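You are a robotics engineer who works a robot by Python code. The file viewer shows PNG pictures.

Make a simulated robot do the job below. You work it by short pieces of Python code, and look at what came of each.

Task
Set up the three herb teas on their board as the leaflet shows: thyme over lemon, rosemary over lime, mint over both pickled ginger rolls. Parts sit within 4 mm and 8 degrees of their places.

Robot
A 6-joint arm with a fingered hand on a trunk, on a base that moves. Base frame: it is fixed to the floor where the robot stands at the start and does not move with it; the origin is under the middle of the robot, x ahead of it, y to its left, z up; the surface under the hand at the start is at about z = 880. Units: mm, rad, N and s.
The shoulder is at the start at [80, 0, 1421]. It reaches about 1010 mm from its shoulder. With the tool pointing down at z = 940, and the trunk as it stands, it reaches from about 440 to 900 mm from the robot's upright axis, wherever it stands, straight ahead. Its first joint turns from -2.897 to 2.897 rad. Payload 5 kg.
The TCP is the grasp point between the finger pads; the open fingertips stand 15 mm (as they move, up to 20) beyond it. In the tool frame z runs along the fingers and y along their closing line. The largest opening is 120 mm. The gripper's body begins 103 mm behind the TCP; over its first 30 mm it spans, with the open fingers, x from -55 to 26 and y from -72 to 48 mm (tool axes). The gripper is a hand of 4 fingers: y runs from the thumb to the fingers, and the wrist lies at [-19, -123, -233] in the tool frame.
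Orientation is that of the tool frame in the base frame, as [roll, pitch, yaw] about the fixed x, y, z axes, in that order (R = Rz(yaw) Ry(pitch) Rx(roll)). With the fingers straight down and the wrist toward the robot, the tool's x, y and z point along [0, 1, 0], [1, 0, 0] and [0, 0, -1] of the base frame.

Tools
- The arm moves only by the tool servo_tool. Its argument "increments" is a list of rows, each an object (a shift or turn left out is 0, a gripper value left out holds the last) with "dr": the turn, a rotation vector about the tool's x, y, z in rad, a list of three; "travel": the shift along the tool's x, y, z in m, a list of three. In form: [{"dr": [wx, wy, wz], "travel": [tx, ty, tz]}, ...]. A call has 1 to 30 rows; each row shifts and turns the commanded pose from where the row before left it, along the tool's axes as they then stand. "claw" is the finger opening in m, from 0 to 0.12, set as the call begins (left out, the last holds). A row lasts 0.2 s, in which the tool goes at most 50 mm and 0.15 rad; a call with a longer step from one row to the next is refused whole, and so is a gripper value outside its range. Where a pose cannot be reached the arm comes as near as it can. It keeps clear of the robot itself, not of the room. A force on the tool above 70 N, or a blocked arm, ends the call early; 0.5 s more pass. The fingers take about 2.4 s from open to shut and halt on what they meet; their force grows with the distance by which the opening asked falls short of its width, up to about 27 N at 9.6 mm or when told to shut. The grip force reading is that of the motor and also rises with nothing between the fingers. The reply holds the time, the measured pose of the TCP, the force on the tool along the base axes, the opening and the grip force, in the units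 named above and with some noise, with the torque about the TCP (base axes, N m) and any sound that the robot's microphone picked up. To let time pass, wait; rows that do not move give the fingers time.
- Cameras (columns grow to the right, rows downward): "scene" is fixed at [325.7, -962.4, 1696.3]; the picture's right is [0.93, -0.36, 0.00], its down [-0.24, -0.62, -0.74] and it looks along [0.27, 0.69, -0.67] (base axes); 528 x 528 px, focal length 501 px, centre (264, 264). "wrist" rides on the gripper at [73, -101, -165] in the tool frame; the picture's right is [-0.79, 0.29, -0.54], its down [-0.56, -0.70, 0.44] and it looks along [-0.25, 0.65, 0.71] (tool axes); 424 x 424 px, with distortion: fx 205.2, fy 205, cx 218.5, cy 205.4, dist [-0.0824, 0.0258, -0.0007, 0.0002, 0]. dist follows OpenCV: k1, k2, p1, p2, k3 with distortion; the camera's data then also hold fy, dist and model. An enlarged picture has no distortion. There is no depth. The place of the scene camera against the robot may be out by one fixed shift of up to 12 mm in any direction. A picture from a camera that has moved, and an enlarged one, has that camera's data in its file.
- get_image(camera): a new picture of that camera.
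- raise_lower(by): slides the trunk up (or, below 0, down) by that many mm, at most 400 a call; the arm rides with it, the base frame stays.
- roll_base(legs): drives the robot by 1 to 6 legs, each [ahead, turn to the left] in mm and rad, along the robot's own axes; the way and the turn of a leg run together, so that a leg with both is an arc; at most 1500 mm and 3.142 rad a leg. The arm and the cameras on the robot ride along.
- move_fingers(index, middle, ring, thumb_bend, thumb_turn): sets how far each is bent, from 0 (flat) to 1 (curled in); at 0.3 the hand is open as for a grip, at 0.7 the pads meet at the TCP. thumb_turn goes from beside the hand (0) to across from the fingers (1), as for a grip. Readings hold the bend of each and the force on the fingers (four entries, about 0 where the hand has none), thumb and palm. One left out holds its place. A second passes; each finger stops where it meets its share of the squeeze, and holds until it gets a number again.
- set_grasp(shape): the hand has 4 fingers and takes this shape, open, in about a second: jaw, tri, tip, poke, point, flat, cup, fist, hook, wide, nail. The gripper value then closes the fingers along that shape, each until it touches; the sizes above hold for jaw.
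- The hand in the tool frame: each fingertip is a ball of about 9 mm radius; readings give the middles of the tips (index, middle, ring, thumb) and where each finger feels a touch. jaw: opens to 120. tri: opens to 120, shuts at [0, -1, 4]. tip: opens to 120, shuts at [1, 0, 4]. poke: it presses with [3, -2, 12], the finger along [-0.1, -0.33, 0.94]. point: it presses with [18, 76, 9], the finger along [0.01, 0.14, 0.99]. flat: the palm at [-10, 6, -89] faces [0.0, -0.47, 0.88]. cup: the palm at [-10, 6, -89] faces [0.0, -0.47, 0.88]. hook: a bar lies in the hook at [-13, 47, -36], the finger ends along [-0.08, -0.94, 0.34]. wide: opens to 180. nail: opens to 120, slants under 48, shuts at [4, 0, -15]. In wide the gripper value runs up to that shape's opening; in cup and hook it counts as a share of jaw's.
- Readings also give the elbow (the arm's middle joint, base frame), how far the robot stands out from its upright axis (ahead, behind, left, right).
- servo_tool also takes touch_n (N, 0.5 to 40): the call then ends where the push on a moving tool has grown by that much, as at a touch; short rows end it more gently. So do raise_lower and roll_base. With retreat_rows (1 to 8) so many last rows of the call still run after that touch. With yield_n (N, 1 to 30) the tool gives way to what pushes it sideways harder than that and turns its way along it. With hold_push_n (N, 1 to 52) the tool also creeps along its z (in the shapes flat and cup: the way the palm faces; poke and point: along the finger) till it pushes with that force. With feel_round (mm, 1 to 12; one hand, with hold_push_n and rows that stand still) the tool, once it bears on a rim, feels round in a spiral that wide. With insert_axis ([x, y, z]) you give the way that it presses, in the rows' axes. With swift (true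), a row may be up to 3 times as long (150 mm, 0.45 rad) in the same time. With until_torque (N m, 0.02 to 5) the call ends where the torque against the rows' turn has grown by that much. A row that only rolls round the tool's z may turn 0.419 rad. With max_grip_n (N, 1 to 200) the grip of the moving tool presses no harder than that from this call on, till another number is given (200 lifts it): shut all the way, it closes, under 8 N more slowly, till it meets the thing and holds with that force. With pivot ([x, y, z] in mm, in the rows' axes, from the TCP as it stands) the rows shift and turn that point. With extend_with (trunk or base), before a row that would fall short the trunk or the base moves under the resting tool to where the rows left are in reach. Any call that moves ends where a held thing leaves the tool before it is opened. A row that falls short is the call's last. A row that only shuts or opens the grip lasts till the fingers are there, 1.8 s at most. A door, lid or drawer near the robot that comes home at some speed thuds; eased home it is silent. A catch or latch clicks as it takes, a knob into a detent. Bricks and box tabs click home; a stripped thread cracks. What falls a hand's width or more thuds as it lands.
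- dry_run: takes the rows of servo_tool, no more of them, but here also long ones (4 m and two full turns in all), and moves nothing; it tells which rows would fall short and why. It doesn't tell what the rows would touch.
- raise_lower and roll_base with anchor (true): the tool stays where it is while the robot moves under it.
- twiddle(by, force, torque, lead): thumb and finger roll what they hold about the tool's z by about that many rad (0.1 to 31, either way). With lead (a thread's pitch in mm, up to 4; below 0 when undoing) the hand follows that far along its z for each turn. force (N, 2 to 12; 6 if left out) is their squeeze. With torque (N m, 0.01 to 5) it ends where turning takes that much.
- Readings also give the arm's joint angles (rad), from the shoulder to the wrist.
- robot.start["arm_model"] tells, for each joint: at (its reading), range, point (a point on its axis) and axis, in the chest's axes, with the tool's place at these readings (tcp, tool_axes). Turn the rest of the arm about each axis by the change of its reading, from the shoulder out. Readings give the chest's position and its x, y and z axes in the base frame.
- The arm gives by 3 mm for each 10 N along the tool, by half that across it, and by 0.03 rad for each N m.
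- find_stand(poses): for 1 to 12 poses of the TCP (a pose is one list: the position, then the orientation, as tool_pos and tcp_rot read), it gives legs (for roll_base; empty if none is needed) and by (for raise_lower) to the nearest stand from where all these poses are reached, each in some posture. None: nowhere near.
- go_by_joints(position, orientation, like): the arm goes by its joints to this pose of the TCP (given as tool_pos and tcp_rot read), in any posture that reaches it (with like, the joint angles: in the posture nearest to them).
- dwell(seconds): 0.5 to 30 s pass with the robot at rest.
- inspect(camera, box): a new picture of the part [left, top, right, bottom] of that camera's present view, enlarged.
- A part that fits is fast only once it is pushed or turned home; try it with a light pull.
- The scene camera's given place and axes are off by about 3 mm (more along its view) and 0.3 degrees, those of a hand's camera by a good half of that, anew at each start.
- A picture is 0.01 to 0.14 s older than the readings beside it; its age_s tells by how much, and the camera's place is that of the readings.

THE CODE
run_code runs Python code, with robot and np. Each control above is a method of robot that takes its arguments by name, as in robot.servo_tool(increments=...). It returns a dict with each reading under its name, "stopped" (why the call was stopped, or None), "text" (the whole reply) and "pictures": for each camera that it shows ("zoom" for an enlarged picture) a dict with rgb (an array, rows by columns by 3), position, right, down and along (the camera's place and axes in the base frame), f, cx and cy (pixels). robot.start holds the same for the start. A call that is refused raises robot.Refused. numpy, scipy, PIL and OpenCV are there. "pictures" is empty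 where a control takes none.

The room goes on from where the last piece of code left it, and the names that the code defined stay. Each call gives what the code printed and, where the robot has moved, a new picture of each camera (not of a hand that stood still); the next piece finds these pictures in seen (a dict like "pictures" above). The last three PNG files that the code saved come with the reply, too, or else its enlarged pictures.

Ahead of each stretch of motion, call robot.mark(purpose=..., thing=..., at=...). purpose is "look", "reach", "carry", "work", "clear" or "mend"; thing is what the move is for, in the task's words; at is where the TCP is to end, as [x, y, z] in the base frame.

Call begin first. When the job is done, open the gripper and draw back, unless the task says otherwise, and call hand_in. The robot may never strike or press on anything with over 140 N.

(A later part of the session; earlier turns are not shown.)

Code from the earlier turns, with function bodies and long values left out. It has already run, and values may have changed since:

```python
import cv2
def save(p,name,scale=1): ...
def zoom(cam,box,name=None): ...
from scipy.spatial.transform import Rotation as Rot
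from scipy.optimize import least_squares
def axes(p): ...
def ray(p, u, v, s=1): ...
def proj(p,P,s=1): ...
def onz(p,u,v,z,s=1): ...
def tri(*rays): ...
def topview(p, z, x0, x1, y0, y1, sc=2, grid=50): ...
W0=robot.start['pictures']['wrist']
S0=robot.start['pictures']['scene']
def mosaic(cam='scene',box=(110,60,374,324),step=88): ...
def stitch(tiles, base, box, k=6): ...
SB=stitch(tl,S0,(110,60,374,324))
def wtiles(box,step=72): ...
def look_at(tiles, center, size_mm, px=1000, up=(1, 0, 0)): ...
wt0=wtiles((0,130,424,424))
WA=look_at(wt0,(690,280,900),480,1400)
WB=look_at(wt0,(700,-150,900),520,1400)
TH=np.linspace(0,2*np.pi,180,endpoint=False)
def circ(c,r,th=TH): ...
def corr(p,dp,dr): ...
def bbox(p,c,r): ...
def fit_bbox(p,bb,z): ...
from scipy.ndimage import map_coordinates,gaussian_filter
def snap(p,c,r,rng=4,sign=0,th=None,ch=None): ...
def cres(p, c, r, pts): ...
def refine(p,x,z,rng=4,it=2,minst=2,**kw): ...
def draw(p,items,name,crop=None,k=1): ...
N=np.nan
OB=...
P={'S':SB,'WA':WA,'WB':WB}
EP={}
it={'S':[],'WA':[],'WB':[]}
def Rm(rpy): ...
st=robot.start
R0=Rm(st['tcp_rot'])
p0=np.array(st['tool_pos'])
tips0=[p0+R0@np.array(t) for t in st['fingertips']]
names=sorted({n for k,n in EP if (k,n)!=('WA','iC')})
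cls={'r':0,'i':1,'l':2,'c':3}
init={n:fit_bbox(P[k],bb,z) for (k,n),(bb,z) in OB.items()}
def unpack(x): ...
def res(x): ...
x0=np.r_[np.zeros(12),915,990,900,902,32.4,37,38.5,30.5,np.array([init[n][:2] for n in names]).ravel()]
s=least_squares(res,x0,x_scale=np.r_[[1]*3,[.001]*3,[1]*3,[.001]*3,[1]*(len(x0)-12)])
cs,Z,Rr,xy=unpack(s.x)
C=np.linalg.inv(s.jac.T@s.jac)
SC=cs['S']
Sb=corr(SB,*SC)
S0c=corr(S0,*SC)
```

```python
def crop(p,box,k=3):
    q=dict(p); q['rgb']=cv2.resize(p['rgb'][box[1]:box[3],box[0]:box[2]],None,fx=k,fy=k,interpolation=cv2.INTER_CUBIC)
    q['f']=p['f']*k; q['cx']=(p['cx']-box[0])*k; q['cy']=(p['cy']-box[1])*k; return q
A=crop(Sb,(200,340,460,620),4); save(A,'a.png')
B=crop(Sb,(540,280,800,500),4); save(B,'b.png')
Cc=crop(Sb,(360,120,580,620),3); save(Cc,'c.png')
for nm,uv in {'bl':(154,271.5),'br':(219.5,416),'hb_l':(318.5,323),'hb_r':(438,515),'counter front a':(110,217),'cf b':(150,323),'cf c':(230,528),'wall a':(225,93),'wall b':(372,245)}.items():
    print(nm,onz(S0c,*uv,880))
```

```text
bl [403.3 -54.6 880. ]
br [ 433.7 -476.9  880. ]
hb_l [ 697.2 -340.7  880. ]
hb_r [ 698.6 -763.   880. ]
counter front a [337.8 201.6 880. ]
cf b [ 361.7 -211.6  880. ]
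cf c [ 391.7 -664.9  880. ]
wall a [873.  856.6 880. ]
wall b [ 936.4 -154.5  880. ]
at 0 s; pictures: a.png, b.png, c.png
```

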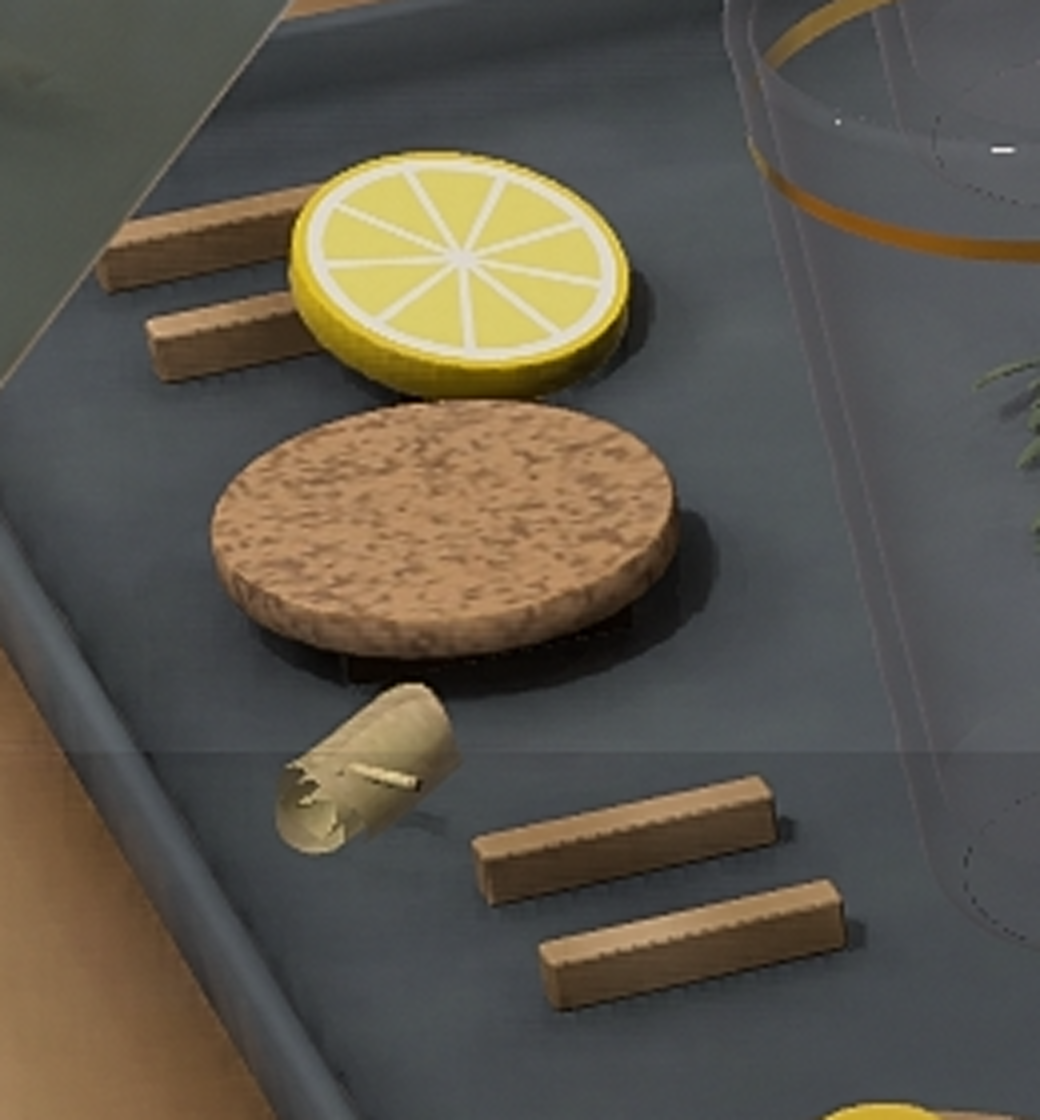

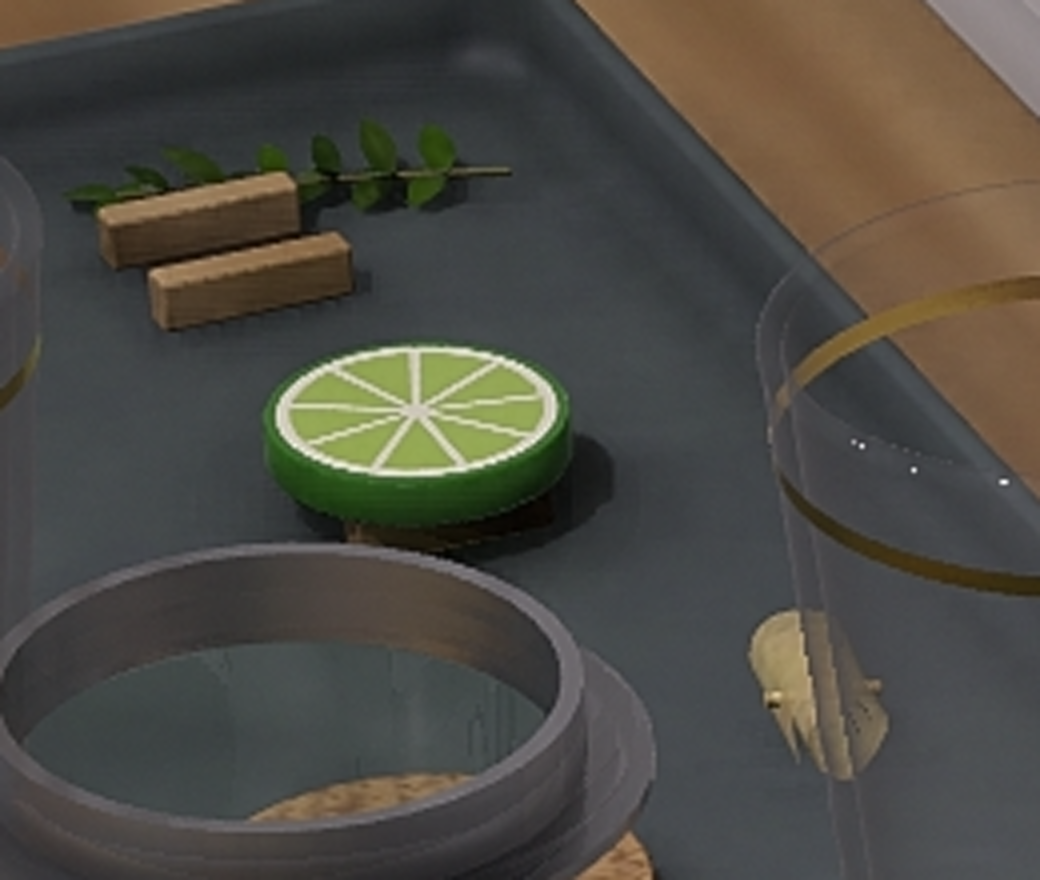

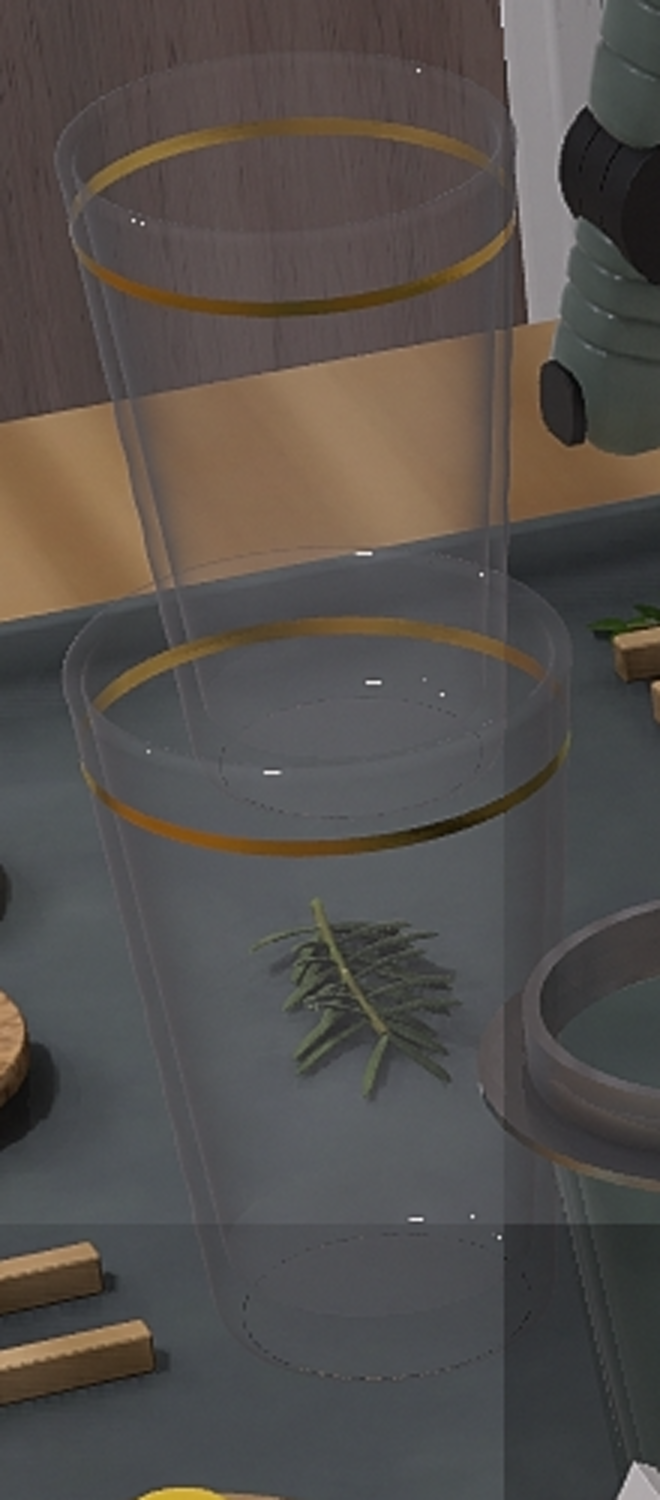

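```python
WAc=corr(WA,*cs['W']); WBc=corr(WB,*cs['W'])
def fit2(obs,z0,r0=30):
    p,bb=obs[0]; x=fit_bbox(p,bb,z0)
    def f(x): 
        return np.concatenate([np.nan_to_num(bbox(p,x[:3],x[3])-np.array(bb,float)) for p,bb in obs])
    s=least_squares(f,[x[0],x[1],z0,x[2]]); return s.x,s.fun
print('g3 rim',fit2([(Sb,[729.5,900,324,400]),(WAc,[273,572,151,N])],1020))
print('g3 gold',fit2([(Sb,[732.5,898,350.5,427]),(WAc,[292,574,184,440])],1005))
print('g3 bot',fit2([(Sb,[771,869,554.5,604]),(WAc,[439,575,395,522])],890))
print('iA flange',fit2([(Sb,[520,704,N,517]),(WAc,[304,616,541,848])],975))
print('iC flange',fit2([(Sb,[867,1061,N,646]),(WAc,[894,1200,N,443])],975))
print('iC inner',fit2([(Sb,[889,1039,539,613]),(WAc,[935,1162,178,392])],987))
print('iC floor',fit2([(Sb,[909,1015,718,777]),(WAc,[927,1068,356,486])],890))
print('knob y',fit2([(Sb,[398,442,616,640]),(WAc,[N,554,1025,1096])],915))
print('knob p',fit2([(Sb,[466,512,720,746]),(WAc,[812,882,1004,1075])],915))
print('knob g',fit_bbox(WAc,[1149,1221,980,1052],916))
for z in (1015,1020,1025):
    print(z,'g1 rim',fit_bbox(Cc,[56,516,52,235],z),'g2 rim',fit_bbox(Cc,[64,571,547,772],z))
for z in (1000,1005):
    print(z,'g1 gold',fit_bbox(Cc,[72,515,126,309],z),'g2 gold',fit_bbox(Cc,[82,570,625,849],z))
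for z in (886,889,892):
    print(z,'g1 bot',fit_bbox(Cc,[220,484,696,818],z),'g2 bot',fit_bbox(Cc,[245,532,1234,1379],z))
for z in (896,905): print(z,'c1',fit_bbox(A,[212,676,400,625],z),'lime',fit_bbox(B,[266,570,345,485],z),'lemon',onz(A,461,257,z))
for nm,(p,u,v) in {'ginger1 a':(A,310,810),'ginger1 b':(A,425,720),'ginger2 a':(B,790,640),'ginger2 b':(B,850,745)}.items(): print(nm,onz(p,u,v,896))
for nm,(p,u,v) in {'thyme tip':(B,65,195),'thyme stem':(B,512,172),'rose stem':(Cc,317,900),'rose tip':(Cc,385,1035),'mint stem':(WAc,864,675),'mint tip':(WAc,740,765)}.items(): print(nm,onz(p,u,v,892))
for nm,(p,u,v) in {'rail a1':(A,492,906),'rail a2':(A,776,840),'rail b1':(A,560,1010),'rail b2':(A,845,944),'rail l1':(A,167,381),'rail l2':(A,110,291),'rail t1':(B,165,329),'rail t2':(B,352,290),'rail t3':(B,115,268),'rail t4':(B,300,230),'rail c1':(A,350,683),'rail c1b':(A,632,625),'rail lime':(B,553,525)}.items(): print(nm,onz(p,u,v,889))
# rail height
b=onz(A,560,1010,889); o,d=ray(A,556,962); print('rail top',o+d*np.hypot(*(b-o)[:2])/np.hypot(*d[:2]))
# coaster thickness
b=onz(A,420,625,905); o,d=ray(A,423,657); print('coaster low',o+d*np.hypot(*(b-o)[:2])/np.hypot(*d[:2]))
b=onz(B,420,487,905); o,d=ray(B,421,526); print('lime low',o+d*np.hypot(*(b-o)[:2])/np.hypot(*d[:2]))
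# leaflet top corners: same place along the edge as the bottom ones
def leaf(bl,br,tl,tr):
    u=(br-bl)/np.linalg.norm(br-bl); out=[]
    for b,t in ((bl,tl),(br,tr)):
        o,d=ray(S0c,*t); k=((b-o)@u)/(d@u); out.append(o+d*k)
    return out
bl=onz(Sb,263,1271,883); br=onz(S0c,219.5,416,883)
print('gift',bl,br,leaf(bl,br,(110+572/6,60+606/6),(110+1130/6,60+1378/6)))
bl=onz(S0c,318.5,323,883); br=onz(S0c,438,515,883)
print('herb',bl,br,leaf(bl,br,(403,210),(403,210)))
```

```text
g3 rim (array([ 782.3,  352.7, 1012.1,   42. ]), array([-0.5, -0.7, -0.5,  1.2,  0.5, -0.5, -0.8,  0. ]))
g3 gold (array([782.7, 353.5, 997.5,  41.1]), array([-0.2, -0.3,  0.1,  0.2,  0.7, -0.7, -1. ,  0.7]))
g3 bot (array([782.8, 353.4, 890.6,  25.3]), array([ 0.4, -0.3, -0.1,  0. ,  0.1, -0.1, -0.4,  0.5]))
iA flange (array([673.9, 346.2, 976.3,  45.2]), array([-0.4,  0.3,  0. , -0.1,  0.1, -0.1,  0.1, -0.1]))
iC flange (array([790.6, 173.4, 977.1,  45. ]), array([-1.3,  0.1,  0. ,  0.6,  0.2, -0.1,  0. , -0.9]))
iC inner (array([791.3, 174.7, 986.6,  33.7]), array([ 1.7, -1.6, -0.2,  0.4, -3.6,  3.5,  2.9, -2.8]))
iC floor (array([791.2, 174.1, 894.2,  25.3]), array([ 0.5,  0. ,  0.3, -0.5, -0.4,  0.4,  0.3,  0.1]))
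knob y (array([568.9, 337.1, 916.1,  10.8]), array([ 0.7,  0.9,  0.6, -0.6,  0. , -0.2,  0.2,  0.7]))
knob p (array([575.6, 234.8, 915.3,  10.8]), array([-0.8, -0.7,  0.5, -0.4,  0.3, -0.1, -0.8, -0.2]))
knob g [582.5 131.4  10.8]
1015 g1 rim [674.8 638.1  41.7] g2 rim [626.8 432.2  41.7]
1020 g1 rim [672.3 626.2  41.4] g2 rim [624.6 421.8  41.4]
1025 g1 rim [669.7 614.3  41.1] g2 rim [622.4 411.5  41.1]
1000 g1 gold [675.3 640.5  40.6] g2 gold [627.4 434.6  40.6]
1005 g1 gold [672.8 628.9  40.3] g2 gold [625.2 424.5  40.3]
886 g1 bot [678.6 654.8  25.5] g2 bot [630.2 446.8  25.2]
889 g1 bot [677.3 648.7  25.4] g2 bot [629.  441.6  25.1]
892 g1 bot [676.  642.7  25.3] g2 bot [627.9 436.3  25.1]
896 c1 [560.1 556.4  31.4] lime [759.8 586.6  21.7] lemon [578.6 628.9 896. ]
905 c1 [557.5 539.1  31.1] lime [754.9 569.1  21.4] lemon [575.8 610.9 905. ]
ginger1 a [525.7 482.2 896. ]
ginger1 b [545.  500.4 896. ]
ginger2 a [787.9 503.2 896. ]
ginger2 b [785.9 471.6 896. ]
thyme tip [734.  680.4 892. ]
thyme stem [798.  664.1 892. ]
rose stem [654.7 587.9 892. ]
rose tip [653.  532.2 892. ]
mint stem [697.7 224.5 892. ]
mint tip [666.4 268.  892. ]
rail a1 [544.4 461.4 889. ]
rail a2 [583.3 465.  889. ]
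rail b1 [546.7 432.1 889. ]
rail b2 [585.2 435.3 889. ]
rail l1 [534.1 620.9 889. ]
rail l2 [532.  650.6 889. ]
rail t1 [737.1 639.3 889. ]
rail t2 [766.2 641.5 889. ]
rail t3 [735.8 660.8 889. ]
rail t4 [764.8 663.  889. ]
rail c1 [539.7 526.8 889. ]
rail c1b [578.9 528.9 889. ]
rail lime [771.4 560.8 889. ]
rail top [547.1 432.  896. ]
coaster low [547.3 509.3 900.3]
lime low [748.4 547.9 899.1]
gift [402.5 -59.  883. ] [ 433.3 -478.7  883. ] [array([ 552.5,  -47.9, 1142.7]), array([ 579.8, -467.9, 1141. ])]
herb [ 695.9 -343.   883. ] [ 697.3 -763.7  883. ] [array([ 850.1, -342.5, 1137.5]), array([ 496. , -764.4, 1514. ])]
at 0 s; pictures: none, as the robot has not moved
```

```python
za=corr(zoom('scene',[60,0,280,220]),*SC); 
zb=corr(zoom('scene',[0,300,228,528]),*SC)
ch=np.array(st['chest position']); am=st['arm_model']
pts=[np.array(p)+ch for p in am['point']]
print(pts)
za2=crop(za,(0,0,528,528),2)
draw(za2,[(p,0) for p in pts[3:]]+[(p0,0),(W0['position'],0)],'a.png')
zb2=crop(zb,(0,0,528,528),2)
draw(zb2,[([0,0,z],r) for z,r in ((0,296),(0,338),(250,296),(250,338))],'b.png')
```

```text
[array([  79.4,    0.7, 1526.5]), array([  79.5,    0.7, 1421.5]), array([ 155.1,   26.5, 1329.2]), array([ 359.5,   96. , 1139.1]), array([ 446.6,  125.6, 1208.8]), array([ 566.6,  166.4, 1402. ]), array([ 608.8,  166.4, 1346.1])]
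at 0 s; pictures: a.png, b.png
```

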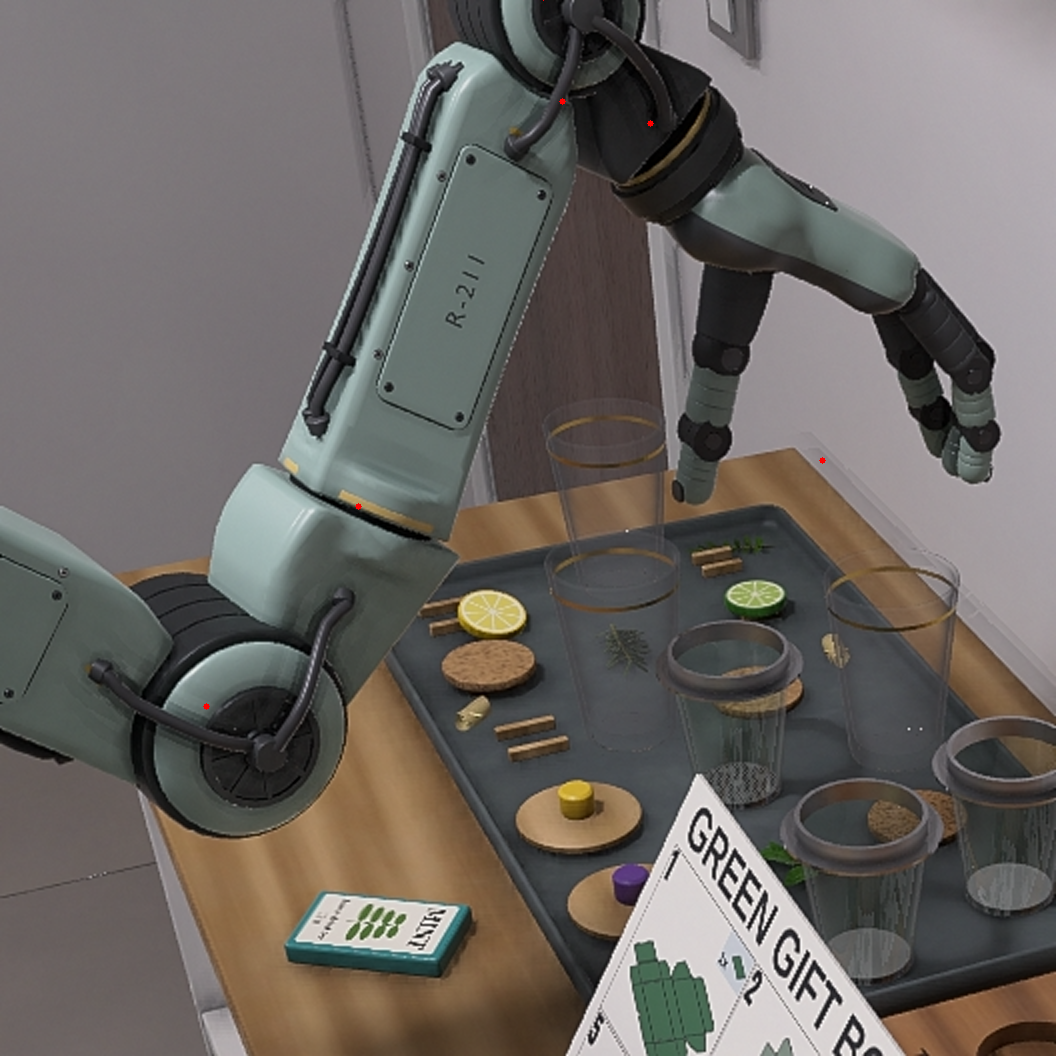

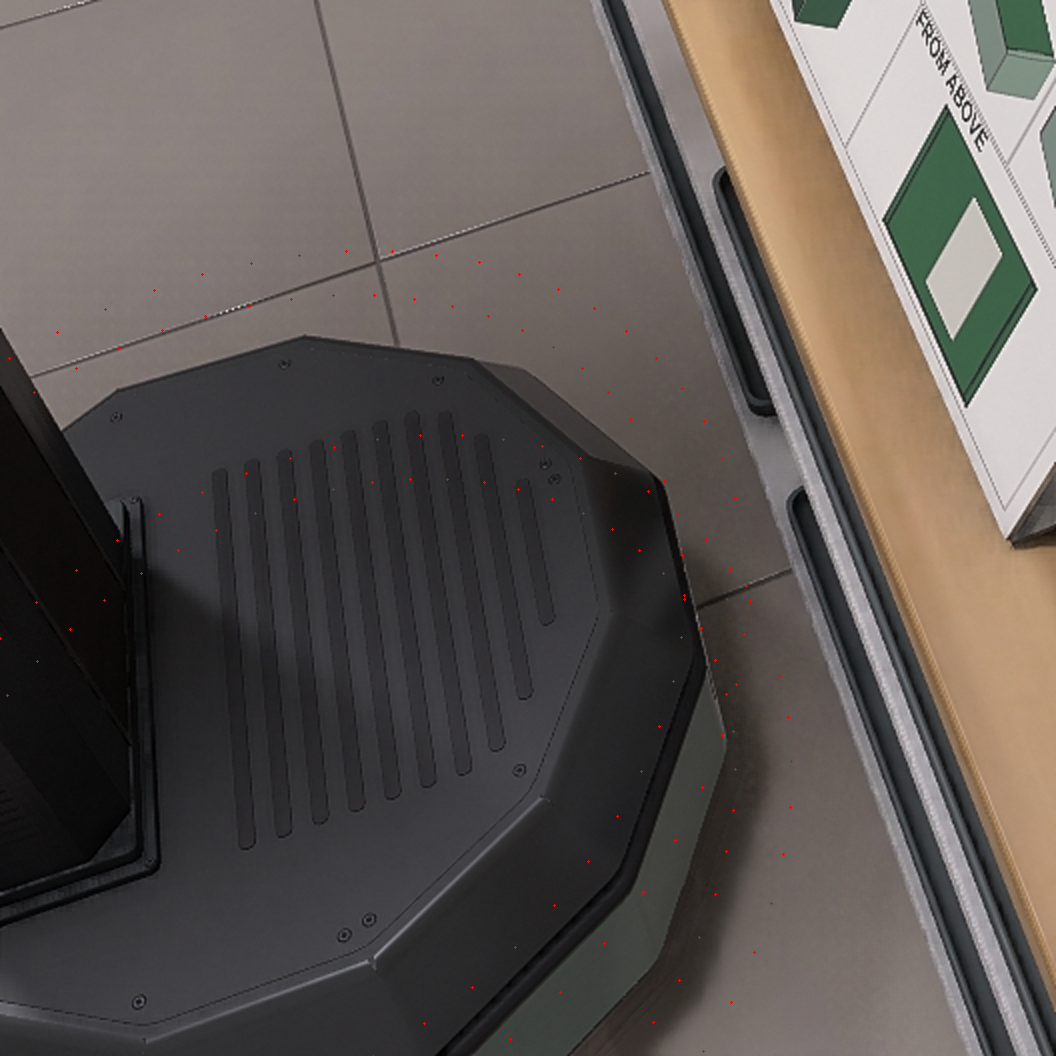

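```python
def onplane(p,u,v,n,d0):
    o,d=ray(p,u,v); n=np.array(n,float); return o+d*(d0-o@n)/(d@n)
wall=lambda p,u,v,off=0: onplane(p,u,v,[1,0.0627,0],926.7-off)
zc=corr(zoom('scene',[400,0,528,128]),*SC); save(zc,'a.png')
print('bracket',wall(S0c,445,12),'shelf',wall(S0c,466,0),wall(S0c,528,30),'socket',wall(S0c,213,10))
for uv in [(725,743),(700,640),(610,610)]: print('base +x',onplane(zb2,*uv,[0,1,0],0))
for uv in [(305,336)]: print('base +y',onplane(zb2,*uv,[1,0,0],0))
for uv in [(145,1040)]: print('base -y',onplane(zb2,*uv,[1,0,0],0))
for uv in [(593,5),(960,1050)]: print('cab low edge',[onz(zb2,*uv,z) for z in (0,100,300,500)])
zh=corr(zoom('scene',[165,0,275,110]),*SC); zh=crop(zh,(0,0,528,528),2); save(zh,'b.png')
save(look_at(wt0+[W0],p0+R0@np.array([0,0,-40]),330,1000,up=(0,0,1)),'c.png')
```

```text
bracket [ 940.8 -225.7 1441.7] shelf [ 943.4 -265.7 1469.3] [ 951.5 -396.2 1460.7] socket [ 868.   936.7 1158.1]
base +x [284.9   0.  -69.6]
base +x [288.6   0.   87.2]
base +x [235.3   0.  164.2]
base +y [   0.   563.8 -121. ]
base -y [   0.  -347.7  479. ]
cab low edge [array([326.6, 773.7,   0. ]), array([326.9, 671. , 100. ]), array([327.5, 465.6, 300. ]), array([328. , 260.3, 500. ])]
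cab low edge [array([ 390.8, -313.6,    0. ]), array([ 387.3, -351.9,  100. ]), array([ 380.3, -428.5,  300. ]), array([ 373.2, -505.1,  500. ])]
at 0 s; pictures: a.png, b.png, c.png
```

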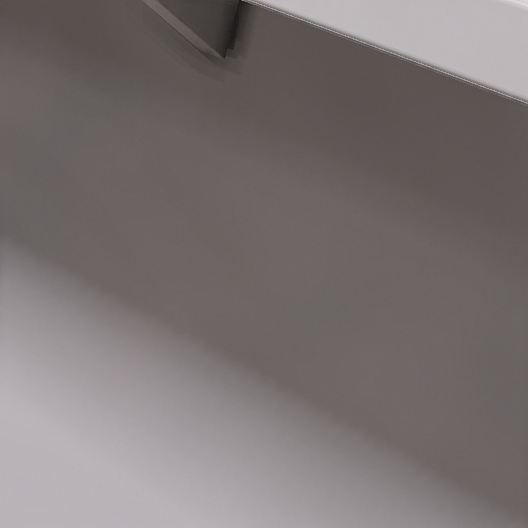

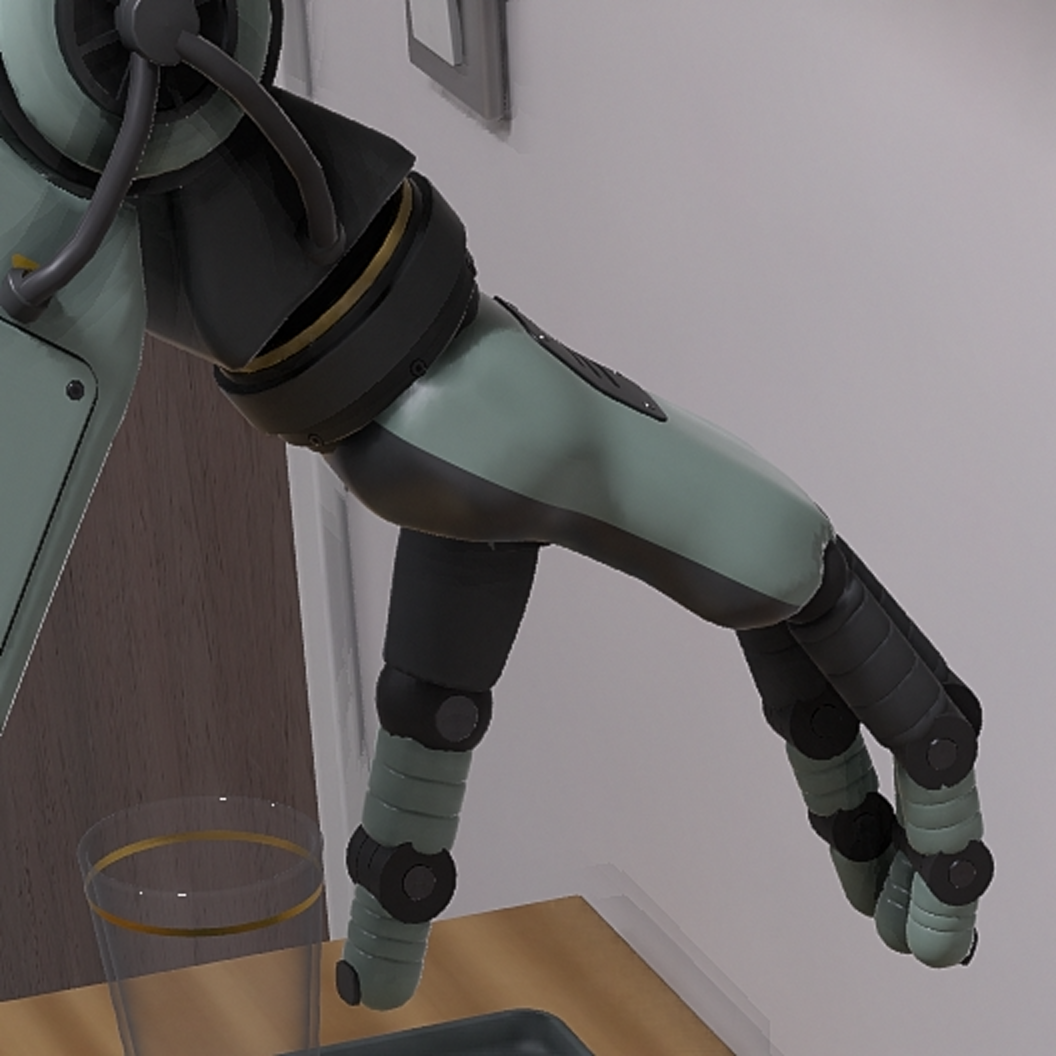

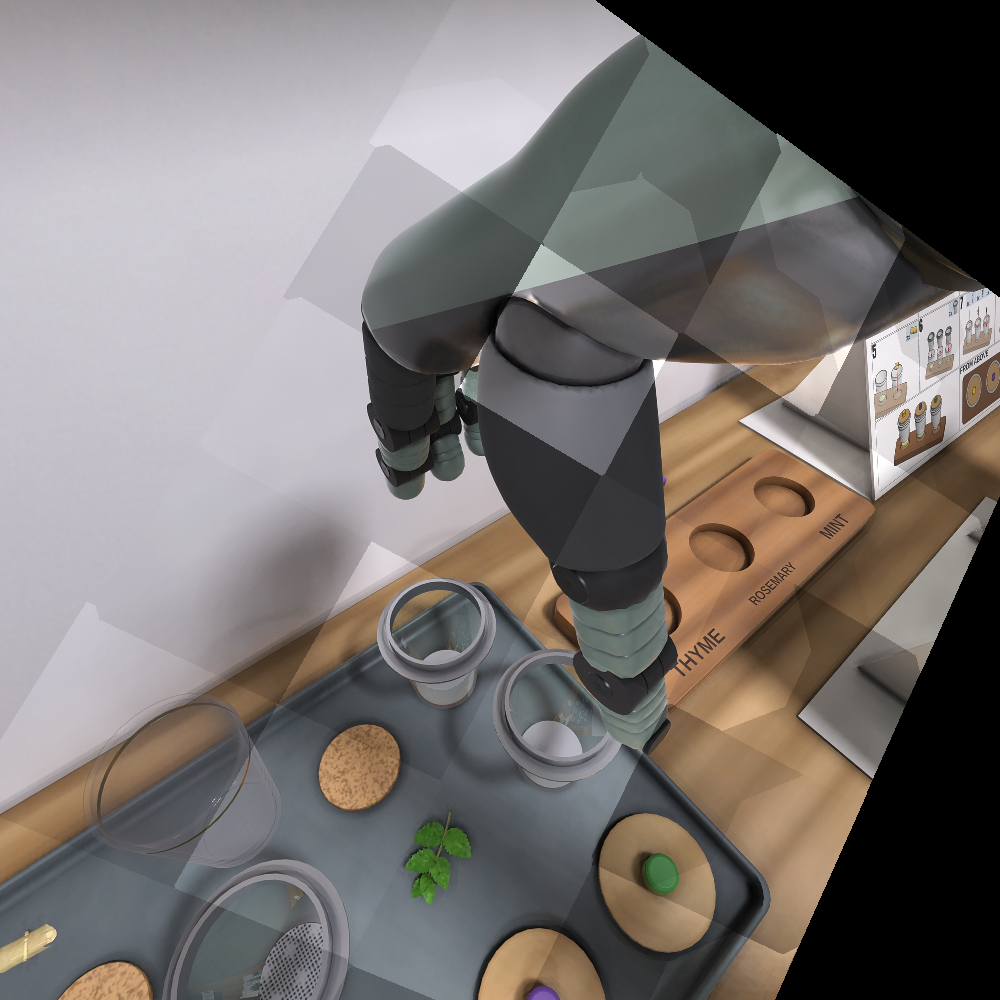

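```python
def totool(P,p=p0,R=R0): return (np.array(P)-p)@R
def onx(p,u,v,xt): return totool(onplane(p,u,v,R0[:,0],R0[:,0]@p0+xt))
for nm,(u,v,xt) in {'th mcp':(457,716,-10),'th ip':(420,881,-10),'th base l':(400,540,3),'th base r':(538,545,3),'ring pip':(942,753,-48),'ring dip':(962,873,-47),'ring mcp':(815,590,-52),'idx pip':(826,720,2),'idx dip':(868,828,0),
  'palm low':(765,628,-48),'palm mid':(560,543,-48),'heel':(440,535,-45),'heel2':(345,480,-40),'knuckle top':(825,530,-45),'back':(660,420,-25),'flange l':(220,378,-19),'flange r':(465,250,-19),'flange low':(320,450,-19),'wrist hub':(165,15,-60)}.items():
    print(nm,onx(zh,u,v,xt))
# kinematics
AP=np.array(am['point']); AX=np.array(am['axis']); Q0=np.array(am['at']); RNG=np.array(am['range'])
T0=np.eye(4); T0[:3,:3]=np.array(am['tool_axes']).T; T0[:3,3]=am['tcp']
def fkall(q,base=(0,0,0),h=0):
    T=np.eye(4); T[:3,:3]=Rot.from_euler('z',base[2]).as_matrix(); T[:3,3]=[base[0],base[1],1421.4+h]
    Ts=[]
    for i in range(7):
        if i!=2:
            R=cv2.Rodrigues(AX[i]/np.linalg.norm(AX[i])*(q[i]-Q0[i]))[0]
            M=np.eye(4); M[:3,:3]=R; M[:3,3]=AP[i]-R@AP[i]; T=T@M
        Ts.append(T)
    return Ts,T@T0
def tp(T,p): return T[:3,:3]@np.array(p)+T[:3,3]
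IDX=[0,1,3,4,5,6]
def ik(p,R,base=(0,0,0),h=0,q0=None):
    q=np.array(Q0 if q0 is None else q0,float)
    def f(x):
        q[IDX]=x; T=fkall(q,base,h)[1]
        return np.r_[T[:3,3]-p,cv2.Rodrigues(T[:3,:3]@R.T)[0].ravel()*300]
    x0=np.clip(q[IDX],RNG[IDX,0]+1e-3,RNG[IDX,1]-1e-3)
    s=least_squares(f,x0,bounds=(RNG[IDX,0],RNG[IDX,1]),xtol=1e-6,ftol=1e-6,max_nfev=40); q[IDX]=s.x
    return q.copy(),np.linalg.norm(s.fun)
def RD(yaw=0,tx=0,ty=0):
    # fingers down; yaw (deg) = heading of the tool's y (thumb to fingers); tx, ty tilts about the tool's x, y
    return Rot.from_euler('z',yaw,degrees=True).as_matrix()@np.array([[0,1,0],[1,0,0],[0,0,-1.]])@Rot.from_euler('XY',[tx,ty],degrees=True).as_matrix()
def armpts(q,base,h):
    Ts,T=fkall(q,base,h)
    sh=tp(Ts[1],AP[1]); el=tp(Ts[1],AP[3]); f0=tp(Ts[3],AP[4]); wr=tp(Ts[4],AP[5])
    return sh,el,f0,wr,T
def segpts(a,b,n=12): return a+np.linspace(0,1,n)[:,None]*(b-a)
def rectdist(P,c,u,v):
    d=P-c; a=np.clip(d@u/(u@u),0,1); b=np.clip(d@v/(v@v),0,1)
    return np.linalg.norm(d-a[:,None]*u-b[:,None]*v,axis=1)
GL=(np.array([402.5,-59,883]),np.array([29.,-420,0]),np.array([150,10.4,260]))
HL=(np.array([696,-343,883]),np.array([1.4,-420,0]),np.array([154,0.5,260]))
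for base in [(0,0,0),(25,0,0),(0,100,0),(0,150,0),(0,200,0)]:
  best=[]
  for yaw in (-50,-60,-70,-80,-90,-100):
    for h in range(-140,141,20):
        q,e=ik(np.array([748,-245,928.]),RD(yaw),base,h)
        if e>0.5 or q[3]<0.2: continue
        sh,el,f0,wr,T=armpts(q,base,h)
        best.append((round(rectdist(np.r_[segpts(f0,wr,40),segpts(el,f0)],*GL).min()),yaw,h,q.round(2).tolist()))
  print(base,sorted(best)[::-1][:3])
```

```text
th mcp [-10.  -47.1 -63.2]
th ip [-10.  -59.5 -23.6]
th base l [   3.   -54.7 -102.1]
th base r [  3.  -20.3 -96.5]
ring pip [-48.   65.5 -52.1]
ring dip [-47.   71.3 -20.4]
ring mcp [-52.   31.6 -97.6]
idx pip [  2.   53.1 -43.9]
idx dip [  0.   63.4 -15.1]
palm low [-48.   20.1 -88.8]
palm mid [ -48.   -29.8 -115.1]
heel [ -45.   -57.7 -119.4]
heel2 [ -40.   -77.9 -132.7]
knuckle top [ -45.    36.8 -108.7]
back [ -25.     3.1 -131.7]
flange l [ -19.   -99.9 -151.3]
flange r [ -19.   -40.1 -172.5]
flange low [ -19.   -78.  -132.7]
wrist hub [ -60.  -113.4 -238. ]
(0, 0, 0) [(60, -80, 120, [0.2, 0.82, 0.0, 0.46, -0.67, -1.12, 1.45]), (54, -70, 140, [0.22, 0.75, 0.0, 0.54, -0.64, -1.01, 1.27]), (53, -90, 80, [0.19, 0.86, 0.0, 0.51, -0.66, -1.3, 1.54])]
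(25, 0, 0) [(92, -90, 140, [0.19, 0.91, 0.0, 0.21, -0.72, -1.1, 1.71]), (77, -100, 100, [0.18, 0.91, 0.0, 0.36, -0.67, -1.32, 1.75]), (60, -90, 120, [0.19, 0.78, 0.0, 0.54, -0.67, -1.26, 1.57])]
(0, 100, 0) [(63, -80, 80, [0.35, 0.94, 0.0, 0.34, -0.65, -1.03, 1.32]), (56, -90, 40, [0.33, 0.99, 0.0, 0.37, -0.66, -1.2, 1.44]), (53, -50, 140, [0.43, 0.83, 0.0, 0.39, -0.43, -0.67, 0.71])]
(0, 150, 0) [(54, -80, 40, [0.42, 1.0, 0.0, 0.35, -0.62, -1.05, 1.21]), (53, -90, 0, [0.4, 1.08, 0.0, 0.31, -0.64, -1.18, 1.36]), (47, -50, 100, [0.5, 0.88, 0.0, 0.42, -0.34, -0.71, 0.57])]
(0, 200, 0) [(53, -50, 60, [0.56, 1.04, 0.0, 0.21, -0.31, -0.64, 0.5]), (49, -90, -60, [0.46, 1.21, 0.0, 0.21, -0.63, -1.17, 1.29]), (46, -70, 20, [0.51, 1.03, 0.0, 0.35, -0.52, -0.93, 0.93])]
at 0 s; pictures: none, as the robot has not moved
```

```python
ZT=890.7
FING={'index':(np.array([[13,30,-88],[11,53,-44],[9,63,-15],[8,68,4.]]),[13,12,11,9]),
 'middle':(np.array([[-13,36,-95],[-13,74,-50],[-14,74,-18],[-14,69,5.]]),[13,13,11,9]),
 'ring':(np.array([[-41,32,-97],[-38,65,-52],[-37,71,-20],[-36,69,-1.]]),[13,12,11,9]),
 'thumb':(np.array([[5,-37,-100],[2,-47,-63],[1,-59.5,-24],[0,-69,2.]]),[20,15,12,9])}
def chain(P,r,n=5):
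    out=[]
    for i in range(len(P)-1):
        for t in np.linspace(0,1,n,endpoint=False): out.append([*(P[i]+t*(P[i+1]-P[i])),r[i]+t*(r[i+1]-r[i])])
    out.append([*P[-1],r[-1]]); return np.array(out)
def finger(nm,w):
    P,r=FING[nm]; P=P.copy()
    if w=='curl':
        m=P[0]; P=np.array([m,m+[2,-12,56],m+[2,-42,50],m+[2,-52,32]])
    elif w=='flat':
        m=P[0]; d=np.array([0,.88,.47]); P=np.array([m,m+d*56,m+d*88,m+d*110])
    else:
        v=P[3,1:]-P[0,1:]; L=np.linalg.norm(v); yt=np.sign(P[3,1])*(w/2+9)
        a=np.arcsin((yt-P[0,1])/L)-np.arctan2(v[0],v[1]); c,s_=np.cos(a),np.sin(a)
        d=P[:,1:]-P[0,1:]; P[:,1]=P[0,1]+d[:,0]*c+d[:,1]*s_; P[:,2]=P[0,2]-d[:,0]*s_+d[:,1]*c
    return chain(P,r)
BODY=np.vstack([chain(np.array([[x,-62,-137.],[x,-20,-122],[x,26,-101]]),[18,17,17]) for x in (-41,-27,-14,-1,11)]+
  [[[8,-35,-114,21]],chain(np.array([[-19,-68,-160.],[-19,-123,-233]]),[42,50]),chain(np.array([[78,-112,-177.],[10,-80,-170]]),[28,15])])
def hand(w,shape='tri',rest='curl'):
    act={'jaw':['index','middle','ring','thumb'],'tri':['index','middle','thumb'],'tip':['index','thumb']}[shape]
    return np.vstack([finger(n,w if n in act else rest) for n in FING]+[BODY])
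OBJ={'g1':['g',676.5,645,ZT],'g2':['g',628.3,438.5,ZT],'g3':['g',782.6,353.2,ZT],'iA':['i',673.6,346.1,ZT],'iB':['i',687.7,137.9,ZT],'iC':['i',790.7,173.8,ZT],
 'ly':['l',568.6,338.9,ZT],'lp':['l',575.7,234.8,ZT],'lg':['l',582.7,130.8,ZT]}
PROF={'g':[(0,0),(29,0),(42,121.5),(0,121.5)],'go':[(0,0),(29,0),(42,121.5),(39,121.5),(26,8),(0,8)],'i':[(0,0),(27,0),(37,84),(45,84),(45,87),(37,87),(37,96.5),(0,96.5)],
 'io':[(0,0),(27,0),(37,84),(45,84),(45,87),(37,87),(37,96.5),(34,96.5),(25,3),(0,3)],'l':[(0,0),(38.6,0),(38.6,7.5),(11,7.5),(11,26),(0,26)]}
from matplotlib.path import Path as _P
```

```text
Traceback (most recent call last):
  File "code16", line 32, in <module>
    from matplotlib.path import Path as _P
ModuleNotFoundError: No module named 'matplotlib'
at 0 s; pictures: none, as the robot has not moved
```

```python
def polysdf(pts,poly):
    poly=np.array(poly,float); d=np.full(len(pts),1e9); ins=np.zeros(len(pts),bool)
    for i in range(len(poly)):
        a,b=poly[i],poly[(i+1)%len(poly)]; e=b-a
        if not(a[0]==0 and b[0]==0):
            t=np.clip((pts-a)@e/(e@e),0,1); d=np.minimum(d,np.linalg.norm(pts-a-t[:,None]*e,axis=1))
        if a[1]!=b[1]:
            c=((a[1]>pts[:,1])!=(b[1]>pts[:,1]))&(pts[:,0]<a[0]+(pts[:,1]-a[1])*e[0]/e[1]); ins^=c
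    return np.where(ins,-d,d)
def envdist(S,skip=()):
    P=S[:,:3]; r=S[:,3]; out={}
    for n,(k,x,y,z) in OBJ.items():
        if n in skip: continue
        out[n]=(polysdf(np.c_[np.hypot(P[:,0]-x,P[:,1]-y)+1e-6,P[:,2]-z],PROF[k])-r).min()
    out['wall']=((926.7-0.0627*P[:,1]-P[:,0])-r).min()
    out['gift']=(rectdist(P,*GL)-r).min(); out['herb']=(rectdist(P,*HL)-r).min()
    out['shelf']=(np.hypot(np.maximum(680-P[:,0],0),np.maximum(1500-P[:,2],0))-r).min()
    return out
def place(S,p,R): return np.c_[S[:,:3]@R.T+p,S[:,3]]
def armsph(q,base,h):
    sh,el,f0,wr,T=armpts(q,base,h)
    return np.vstack([chain(np.array([sh,el,f0,wr]),[60,62,50,42],10)])
def worst(d,k=3): return [(n,round(float(v),1)) for n,v in sorted(d.items(),key=lambda t:t[1])[:k]]
for nm,c in {'c3':(765.8,265.2),'c2':(719.9,455.3),'c1':(558.2,543.6)}.items():
    print(nm)
    for yaw in range(-100,131,10):
        R=RD(yaw); row=[]
        for shp,off in (('tri',-3),('tip',4)):
            p=np.array([*c,ZT+19])-R@np.array([off,0,0])
            d={}
            for w in (60,74):
                for dz in (0,30,60,90):
                    e=envdist(place(hand(w,shp),p+[0,0,dz],R)); d={k:min(v,d.get(k,1e9)) for k,v in e.items()}
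            row.append(worst(d,2))
        hs=[h for h in (-200,-140,-70,0,70,140) if ik(p,R,(15,0,0),h)[1]<0.5]
        print(yaw,row,hs)
```

```text
c3
-100 [[('g3', -8.8), ('iC', -6.5)], [('g3', -9.2), ('iC', -2.3)]] []
-90 [[('iC', -11.6), ('g3', -10.0)], [('g3', -8.4), ('iC', -5.8)]] []
-80 [[('iC', -14.1), ('g3', -9.3)], [('iC', -6.8), ('g3', -5.8)]] [-200, -140]
-70 [[('iC', -17.8), ('g3', -6.8)], [('iC', -5.2), ('g3', -1.8)]] [-200, -140, -70]
-60 [[('iC', -17.8), ('g3', -2.6)], [('iC', -1.3), ('g3', 3.4)]] [-200, -140, -70, 0]
-50 [[('iC', -14.1), ('g3', 2.3)], [('iC', 2.3), ('g3', 8.3)]] [-200, -140, -70, 0]
-40 [[('iC', -10.9), ('g3', 7.2)], [('iC', -3.3), ('g3', 13.7)]] [-200, -140, -70, 0, 70]
-30 [[('iC', -5.3), ('g3', 12.8)], [('iC', -8.8), ('g3', 19.5)]] [-200, -140, -70, 0, 70]
-20 [[('iC', -6.8), ('g3', 18.3)], [('iC', -10.8), ('g3', 24.9)]] [-200, -140, -70, 0, 70, 140]
-10 [[('iC', -5.9), ('g3', 17.5)], [('iC', -10.8), ('g3', 24.4)]] [-200, -140, -70, 0, 70, 140]
0 [[('iC', -2.7), ('g3', 15.1)], [('iC', -9.3), ('g3', 22.1)]] [-200, -140, -70, 0, 70, 140]
10 [[('iC', 2.4), ('g3', 11.0)], [('iC', -4.2), ('g3', 18.0)]] [-200, -140, -70, 0, 70, 140]
20 [[('iC', 4.3), ('g3', 7.1)], [('iC', -1.5), ('g3', 13.8)]] [-200, -140, -70, 0, 70, 140]
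30 [[('iC', 1.8), ('g3', 2.4)], [('iC', -5.2), ('g3', 9.1)]] [-200, -140, -70, 0, 70, 140]
40 [[('g3', -3.3), ('iC', -0.2)], [('iC', -6.7), ('g3', 2.7)]] [-200, -140, -70, 0, 70, 140]
50 [[('g3', -7.2), ('iC', -0.1)], [('iC', -5.3), ('g3', -2.5)]] [-200, -140, -70, 0, 70]
60 [[('g3', -10.0), ('iC', 2.2)], [('g3', -6.5), ('iC', -1.4)]] [-200, -140, -70, 0, 70]
70 [[('g3', -17.6), ('iC', 6.3)], [('g3', -8.7), ('iC', 4.5)]] [-200, -140, -70, 0]
80 [[('g3', -23.8), ('iC', 4.9)], [('g3', -8.1), ('iC', -0.0)]] [-200, -140, -70, 0]
90 [[('g3', -25.9), ('iC', -0.5)], [('g3', -4.9), ('iC', -3.7)]] [-200, -140, -70]
100 [[('g3', -21.7), ('iC', -4.0)], [('iC', -5.1), ('g3', -4.3)]] [-200, -140]
110 [[('g3', -15.1), ('iC', -5.1)], [('g3', -9.5), ('iC', -4.1)]] []
120 [[('g3', -13.1), ('iC', -4.5)], [('g3', -16.1), ('iC', -1.9)]] []
130 [[('g3', -15.0), ('iC', -2.3)], [('g3', -18.5), ('iC', 2.0)]] []
c2
-100 [[('g2', -9.2), ('iA', -1.9)], [('g2', -16.1), ('iA', 20.9)]] []
-90 [[('g2', -5.1), ('iA', 1.5)], [('g2', -11.7), ('iA', 25.0)]] []
-80 [[('g2', -1.8), ('iA', 8.1)], [('g2', -7.8), ('iA', 18.2)]] []
-70 [[('g2', 0.6), ('g3', 9.1)], [('g2', -4.7), ('iA', 13.2)]] []
-60 [[('g2', 2.3), ('g3', 3.2)], [('g2', -4.1), ('iA', 10.5)]] []
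-50 [[('g3', 1.0), ('g2', 1.7)], [('g2', -4.2), ('iA', 10.4)]] []
-40 [[('g3', 2.8), ('g2', 2.9)], [('g2', -1.5), ('iA', 12.9)]] [-200, -140]
-30 [[('g2', 6.1), ('g3', 8.3)], [('g2', 3.5), ('iA', 17.3)]] [-200, -140, -70]
-20 [[('g2', 7.7), ('g3', 16.5)], [('g2', 2.9), ('g3', 13.9)]] [-200, -140, -70, 0]
-10 [[('g2', 2.7), ('g3', 15.4)], [('g2', -1.4), ('g3', 10.6)]] [-200, -140, -70, 0]
0 [[('g2', -1.9), ('g3', 14.9)], [('g2', -4.4), ('g3', 8.9)]] [-200, -140, -70, 0, 70]
10 [[('g2', -5.0), ('g3', 16.6)], [('g2', -5.7), ('g3', 9.9)]] [-200, -140, -70, 0, 70]
20 [[('g2', -6.5), ('g3', 20.4)], [('g2', -5.1), ('g3', 13.5)]] [-200, -140, -70, 0, 70]
30 [[('g2', -6.0), ('g3', 23.5)], [('g2', -2.8), ('g3', 16.6)]] [-200, -140, -70, 0, 70]
40 [[('g2', -3.7), ('g3', 24.6)], [('g2', 1.1), ('g3', 18.0)]] [-200, -140, -70, 0, 70]
50 [[('g2', 0.2), ('iA', 23.5)], [('g2', 6.0), ('g3', 17.9)]] [-200, -140, -70, 0, 70]
60 [[('g2', 4.8), ('iA', 20.1)], [('g2', 10.7), ('g3', 16.1)]] [-200, -140, -70, 0]
70 [[('g2', 9.6), ('g3', 17.8)], [('g3', 14.6), ('g2', 16.1)]] [-200, -140, -70, 0]
80 [[('g2', 15.2), ('g3', 16.3)], [('g3', 14.3), ('iA', 21.2)]] [-200, -140, -70]
90 [[('g3', 16.1), ('iA', 20.7)], [('g3', 15.1), ('iA', 24.4)]] [-200, -140]
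100 [[('g3', 16.3), ('g2', 21.2)], [('g3', 15.8), ('g2', 28.1)]] []
110 [[('g3', 16.1), ('g2', 18.9)], [('g3', 16.0), ('g2', 25.9)]] []
120 [[('g2', 14.9), ('g3', 16.6)], [('g3', 17.0), ('g2', 21.9)]] []
130 [[('g2', 10.9), ('g3', 18.5)], [('g2', 17.7), ('g3', 19.8)]] []
c1
-100 [[('g2', 34.2), ('g1', 46.5)], [('g2', 40.1), ('g1', 46.5)]] []
-90 [[('g2', 30.2), ('g1', 46.5)], [('g2', 35.1), ('g1', 46.6)]] []
-80 [[('g2', 25.4), ('g1', 49.2)], [('g2', 30.9), ('g1', 51.0)]] []
-70 [[('g2', 16.8), ('g1', 58.8)], [('g2', 28.3), ('g1', 61.6)]] []
-60 [[('g2', 10.6), ('g1', 73.0)], [('g2', 27.8), ('g1', 76.3)]] [-200]
-50 [[('g2', 7.6), ('g1', 83.3)], [('g2', 29.4), ('g1', 90.3)]] [-200, -140]
-40 [[('g2', 8.5), ('g1', 80.7)], [('g2', 32.8), ('g1', 87.7)]] [-200, -140, -70]
-30 [[('g2', 13.1), ('g1', 76.4)], [('g2', 27.4), ('g1', 83.3)]] [-200, -140, -70, 0]
-20 [[('g2', 20.5), ('g1', 72.5)], [('g2', 21.3), ('g1', 79.2)]] [-200, -140, -70, 0, 70]
-10 [[('g2', 22.2), ('g1', 66.5)], [('g2', 17.5), ('g1', 72.8)]] [-200, -140, -70, 0, 70]
0 [[('g2', 21.3), ('g1', 61.8)], [('g2', 15.6), ('g1', 67.2)]] [-200, -140, -70, 0, 70, 140]
10 [[('g2', 22.6), ('g1', 58.4)], [('g2', 15.9), ('g1', 62.7)]] [-200, -140, -70, 0, 70, 140]
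20 [[('g2', 25.9), ('g1', 50.1)], [('g2', 18.9), ('g1', 59.1)]] [-200, -140, -70, 0, 70, 140]
30 [[('g2', 29.6), ('g1', 43.0)], [('g2', 22.6), ('g1', 57.3)]] [-200, -140, -70, 0, 70, 140]
40 [[('g2', 30.7), ('g1', 38.5)], [('g2', 24.0), ('g1', 57.5)]] [-200, -140, -70, 0, 70, 140]
50 [[('g2', 29.9), ('g1', 37.0)], [('g2', 23.8), ('g1', 59.5)]] [-200, -140, -70, 0, 70, 140]
60 [[('g2', 26.4), ('g1', 38.7)], [('g2', 21.1), ('g1', 60.4)]] [-200, -140, -70, 0, 70, 140]
70 [[('g2', 22.6), ('g1', 43.5)], [('g2', 18.4), ('g1', 53.6)]] [-200, -140, -70, 0, 70, 140]
80 [[('g2', 19.6), ('g1', 50.8)], [('g2', 16.9), ('g1', 48.8)]] [-200, -140, -70, 0, 70]
90 [[('g2', 18.4), ('g1', 51.2)], [('g2', 17.2), ('g1', 46.2)]] [-200, -140, -70, 0, 70]
100 [[('g2', 18.0), ('g1', 50.9)], [('g2', 17.0), ('g1', 44.9)]] [-200, -140, -70, 0, 70]
110 [[('g2', 17.3), ('g1', 52.6)], [('g2', 17.0), ('g1', 45.9)]] [-200, -140, -70, 0]
120 [[('g2', 17.8), ('g1', 56.2)], [('g2', 18.2), ('g1', 49.2)]] [-200, -140, -70]
130 [[('g2', 19.9), ('g1', 59.3)], [('g2', 21.3), ('g1', 52.3)]] [-200, -140]
at 0 s; pictures: none, as the robot has not moved
```

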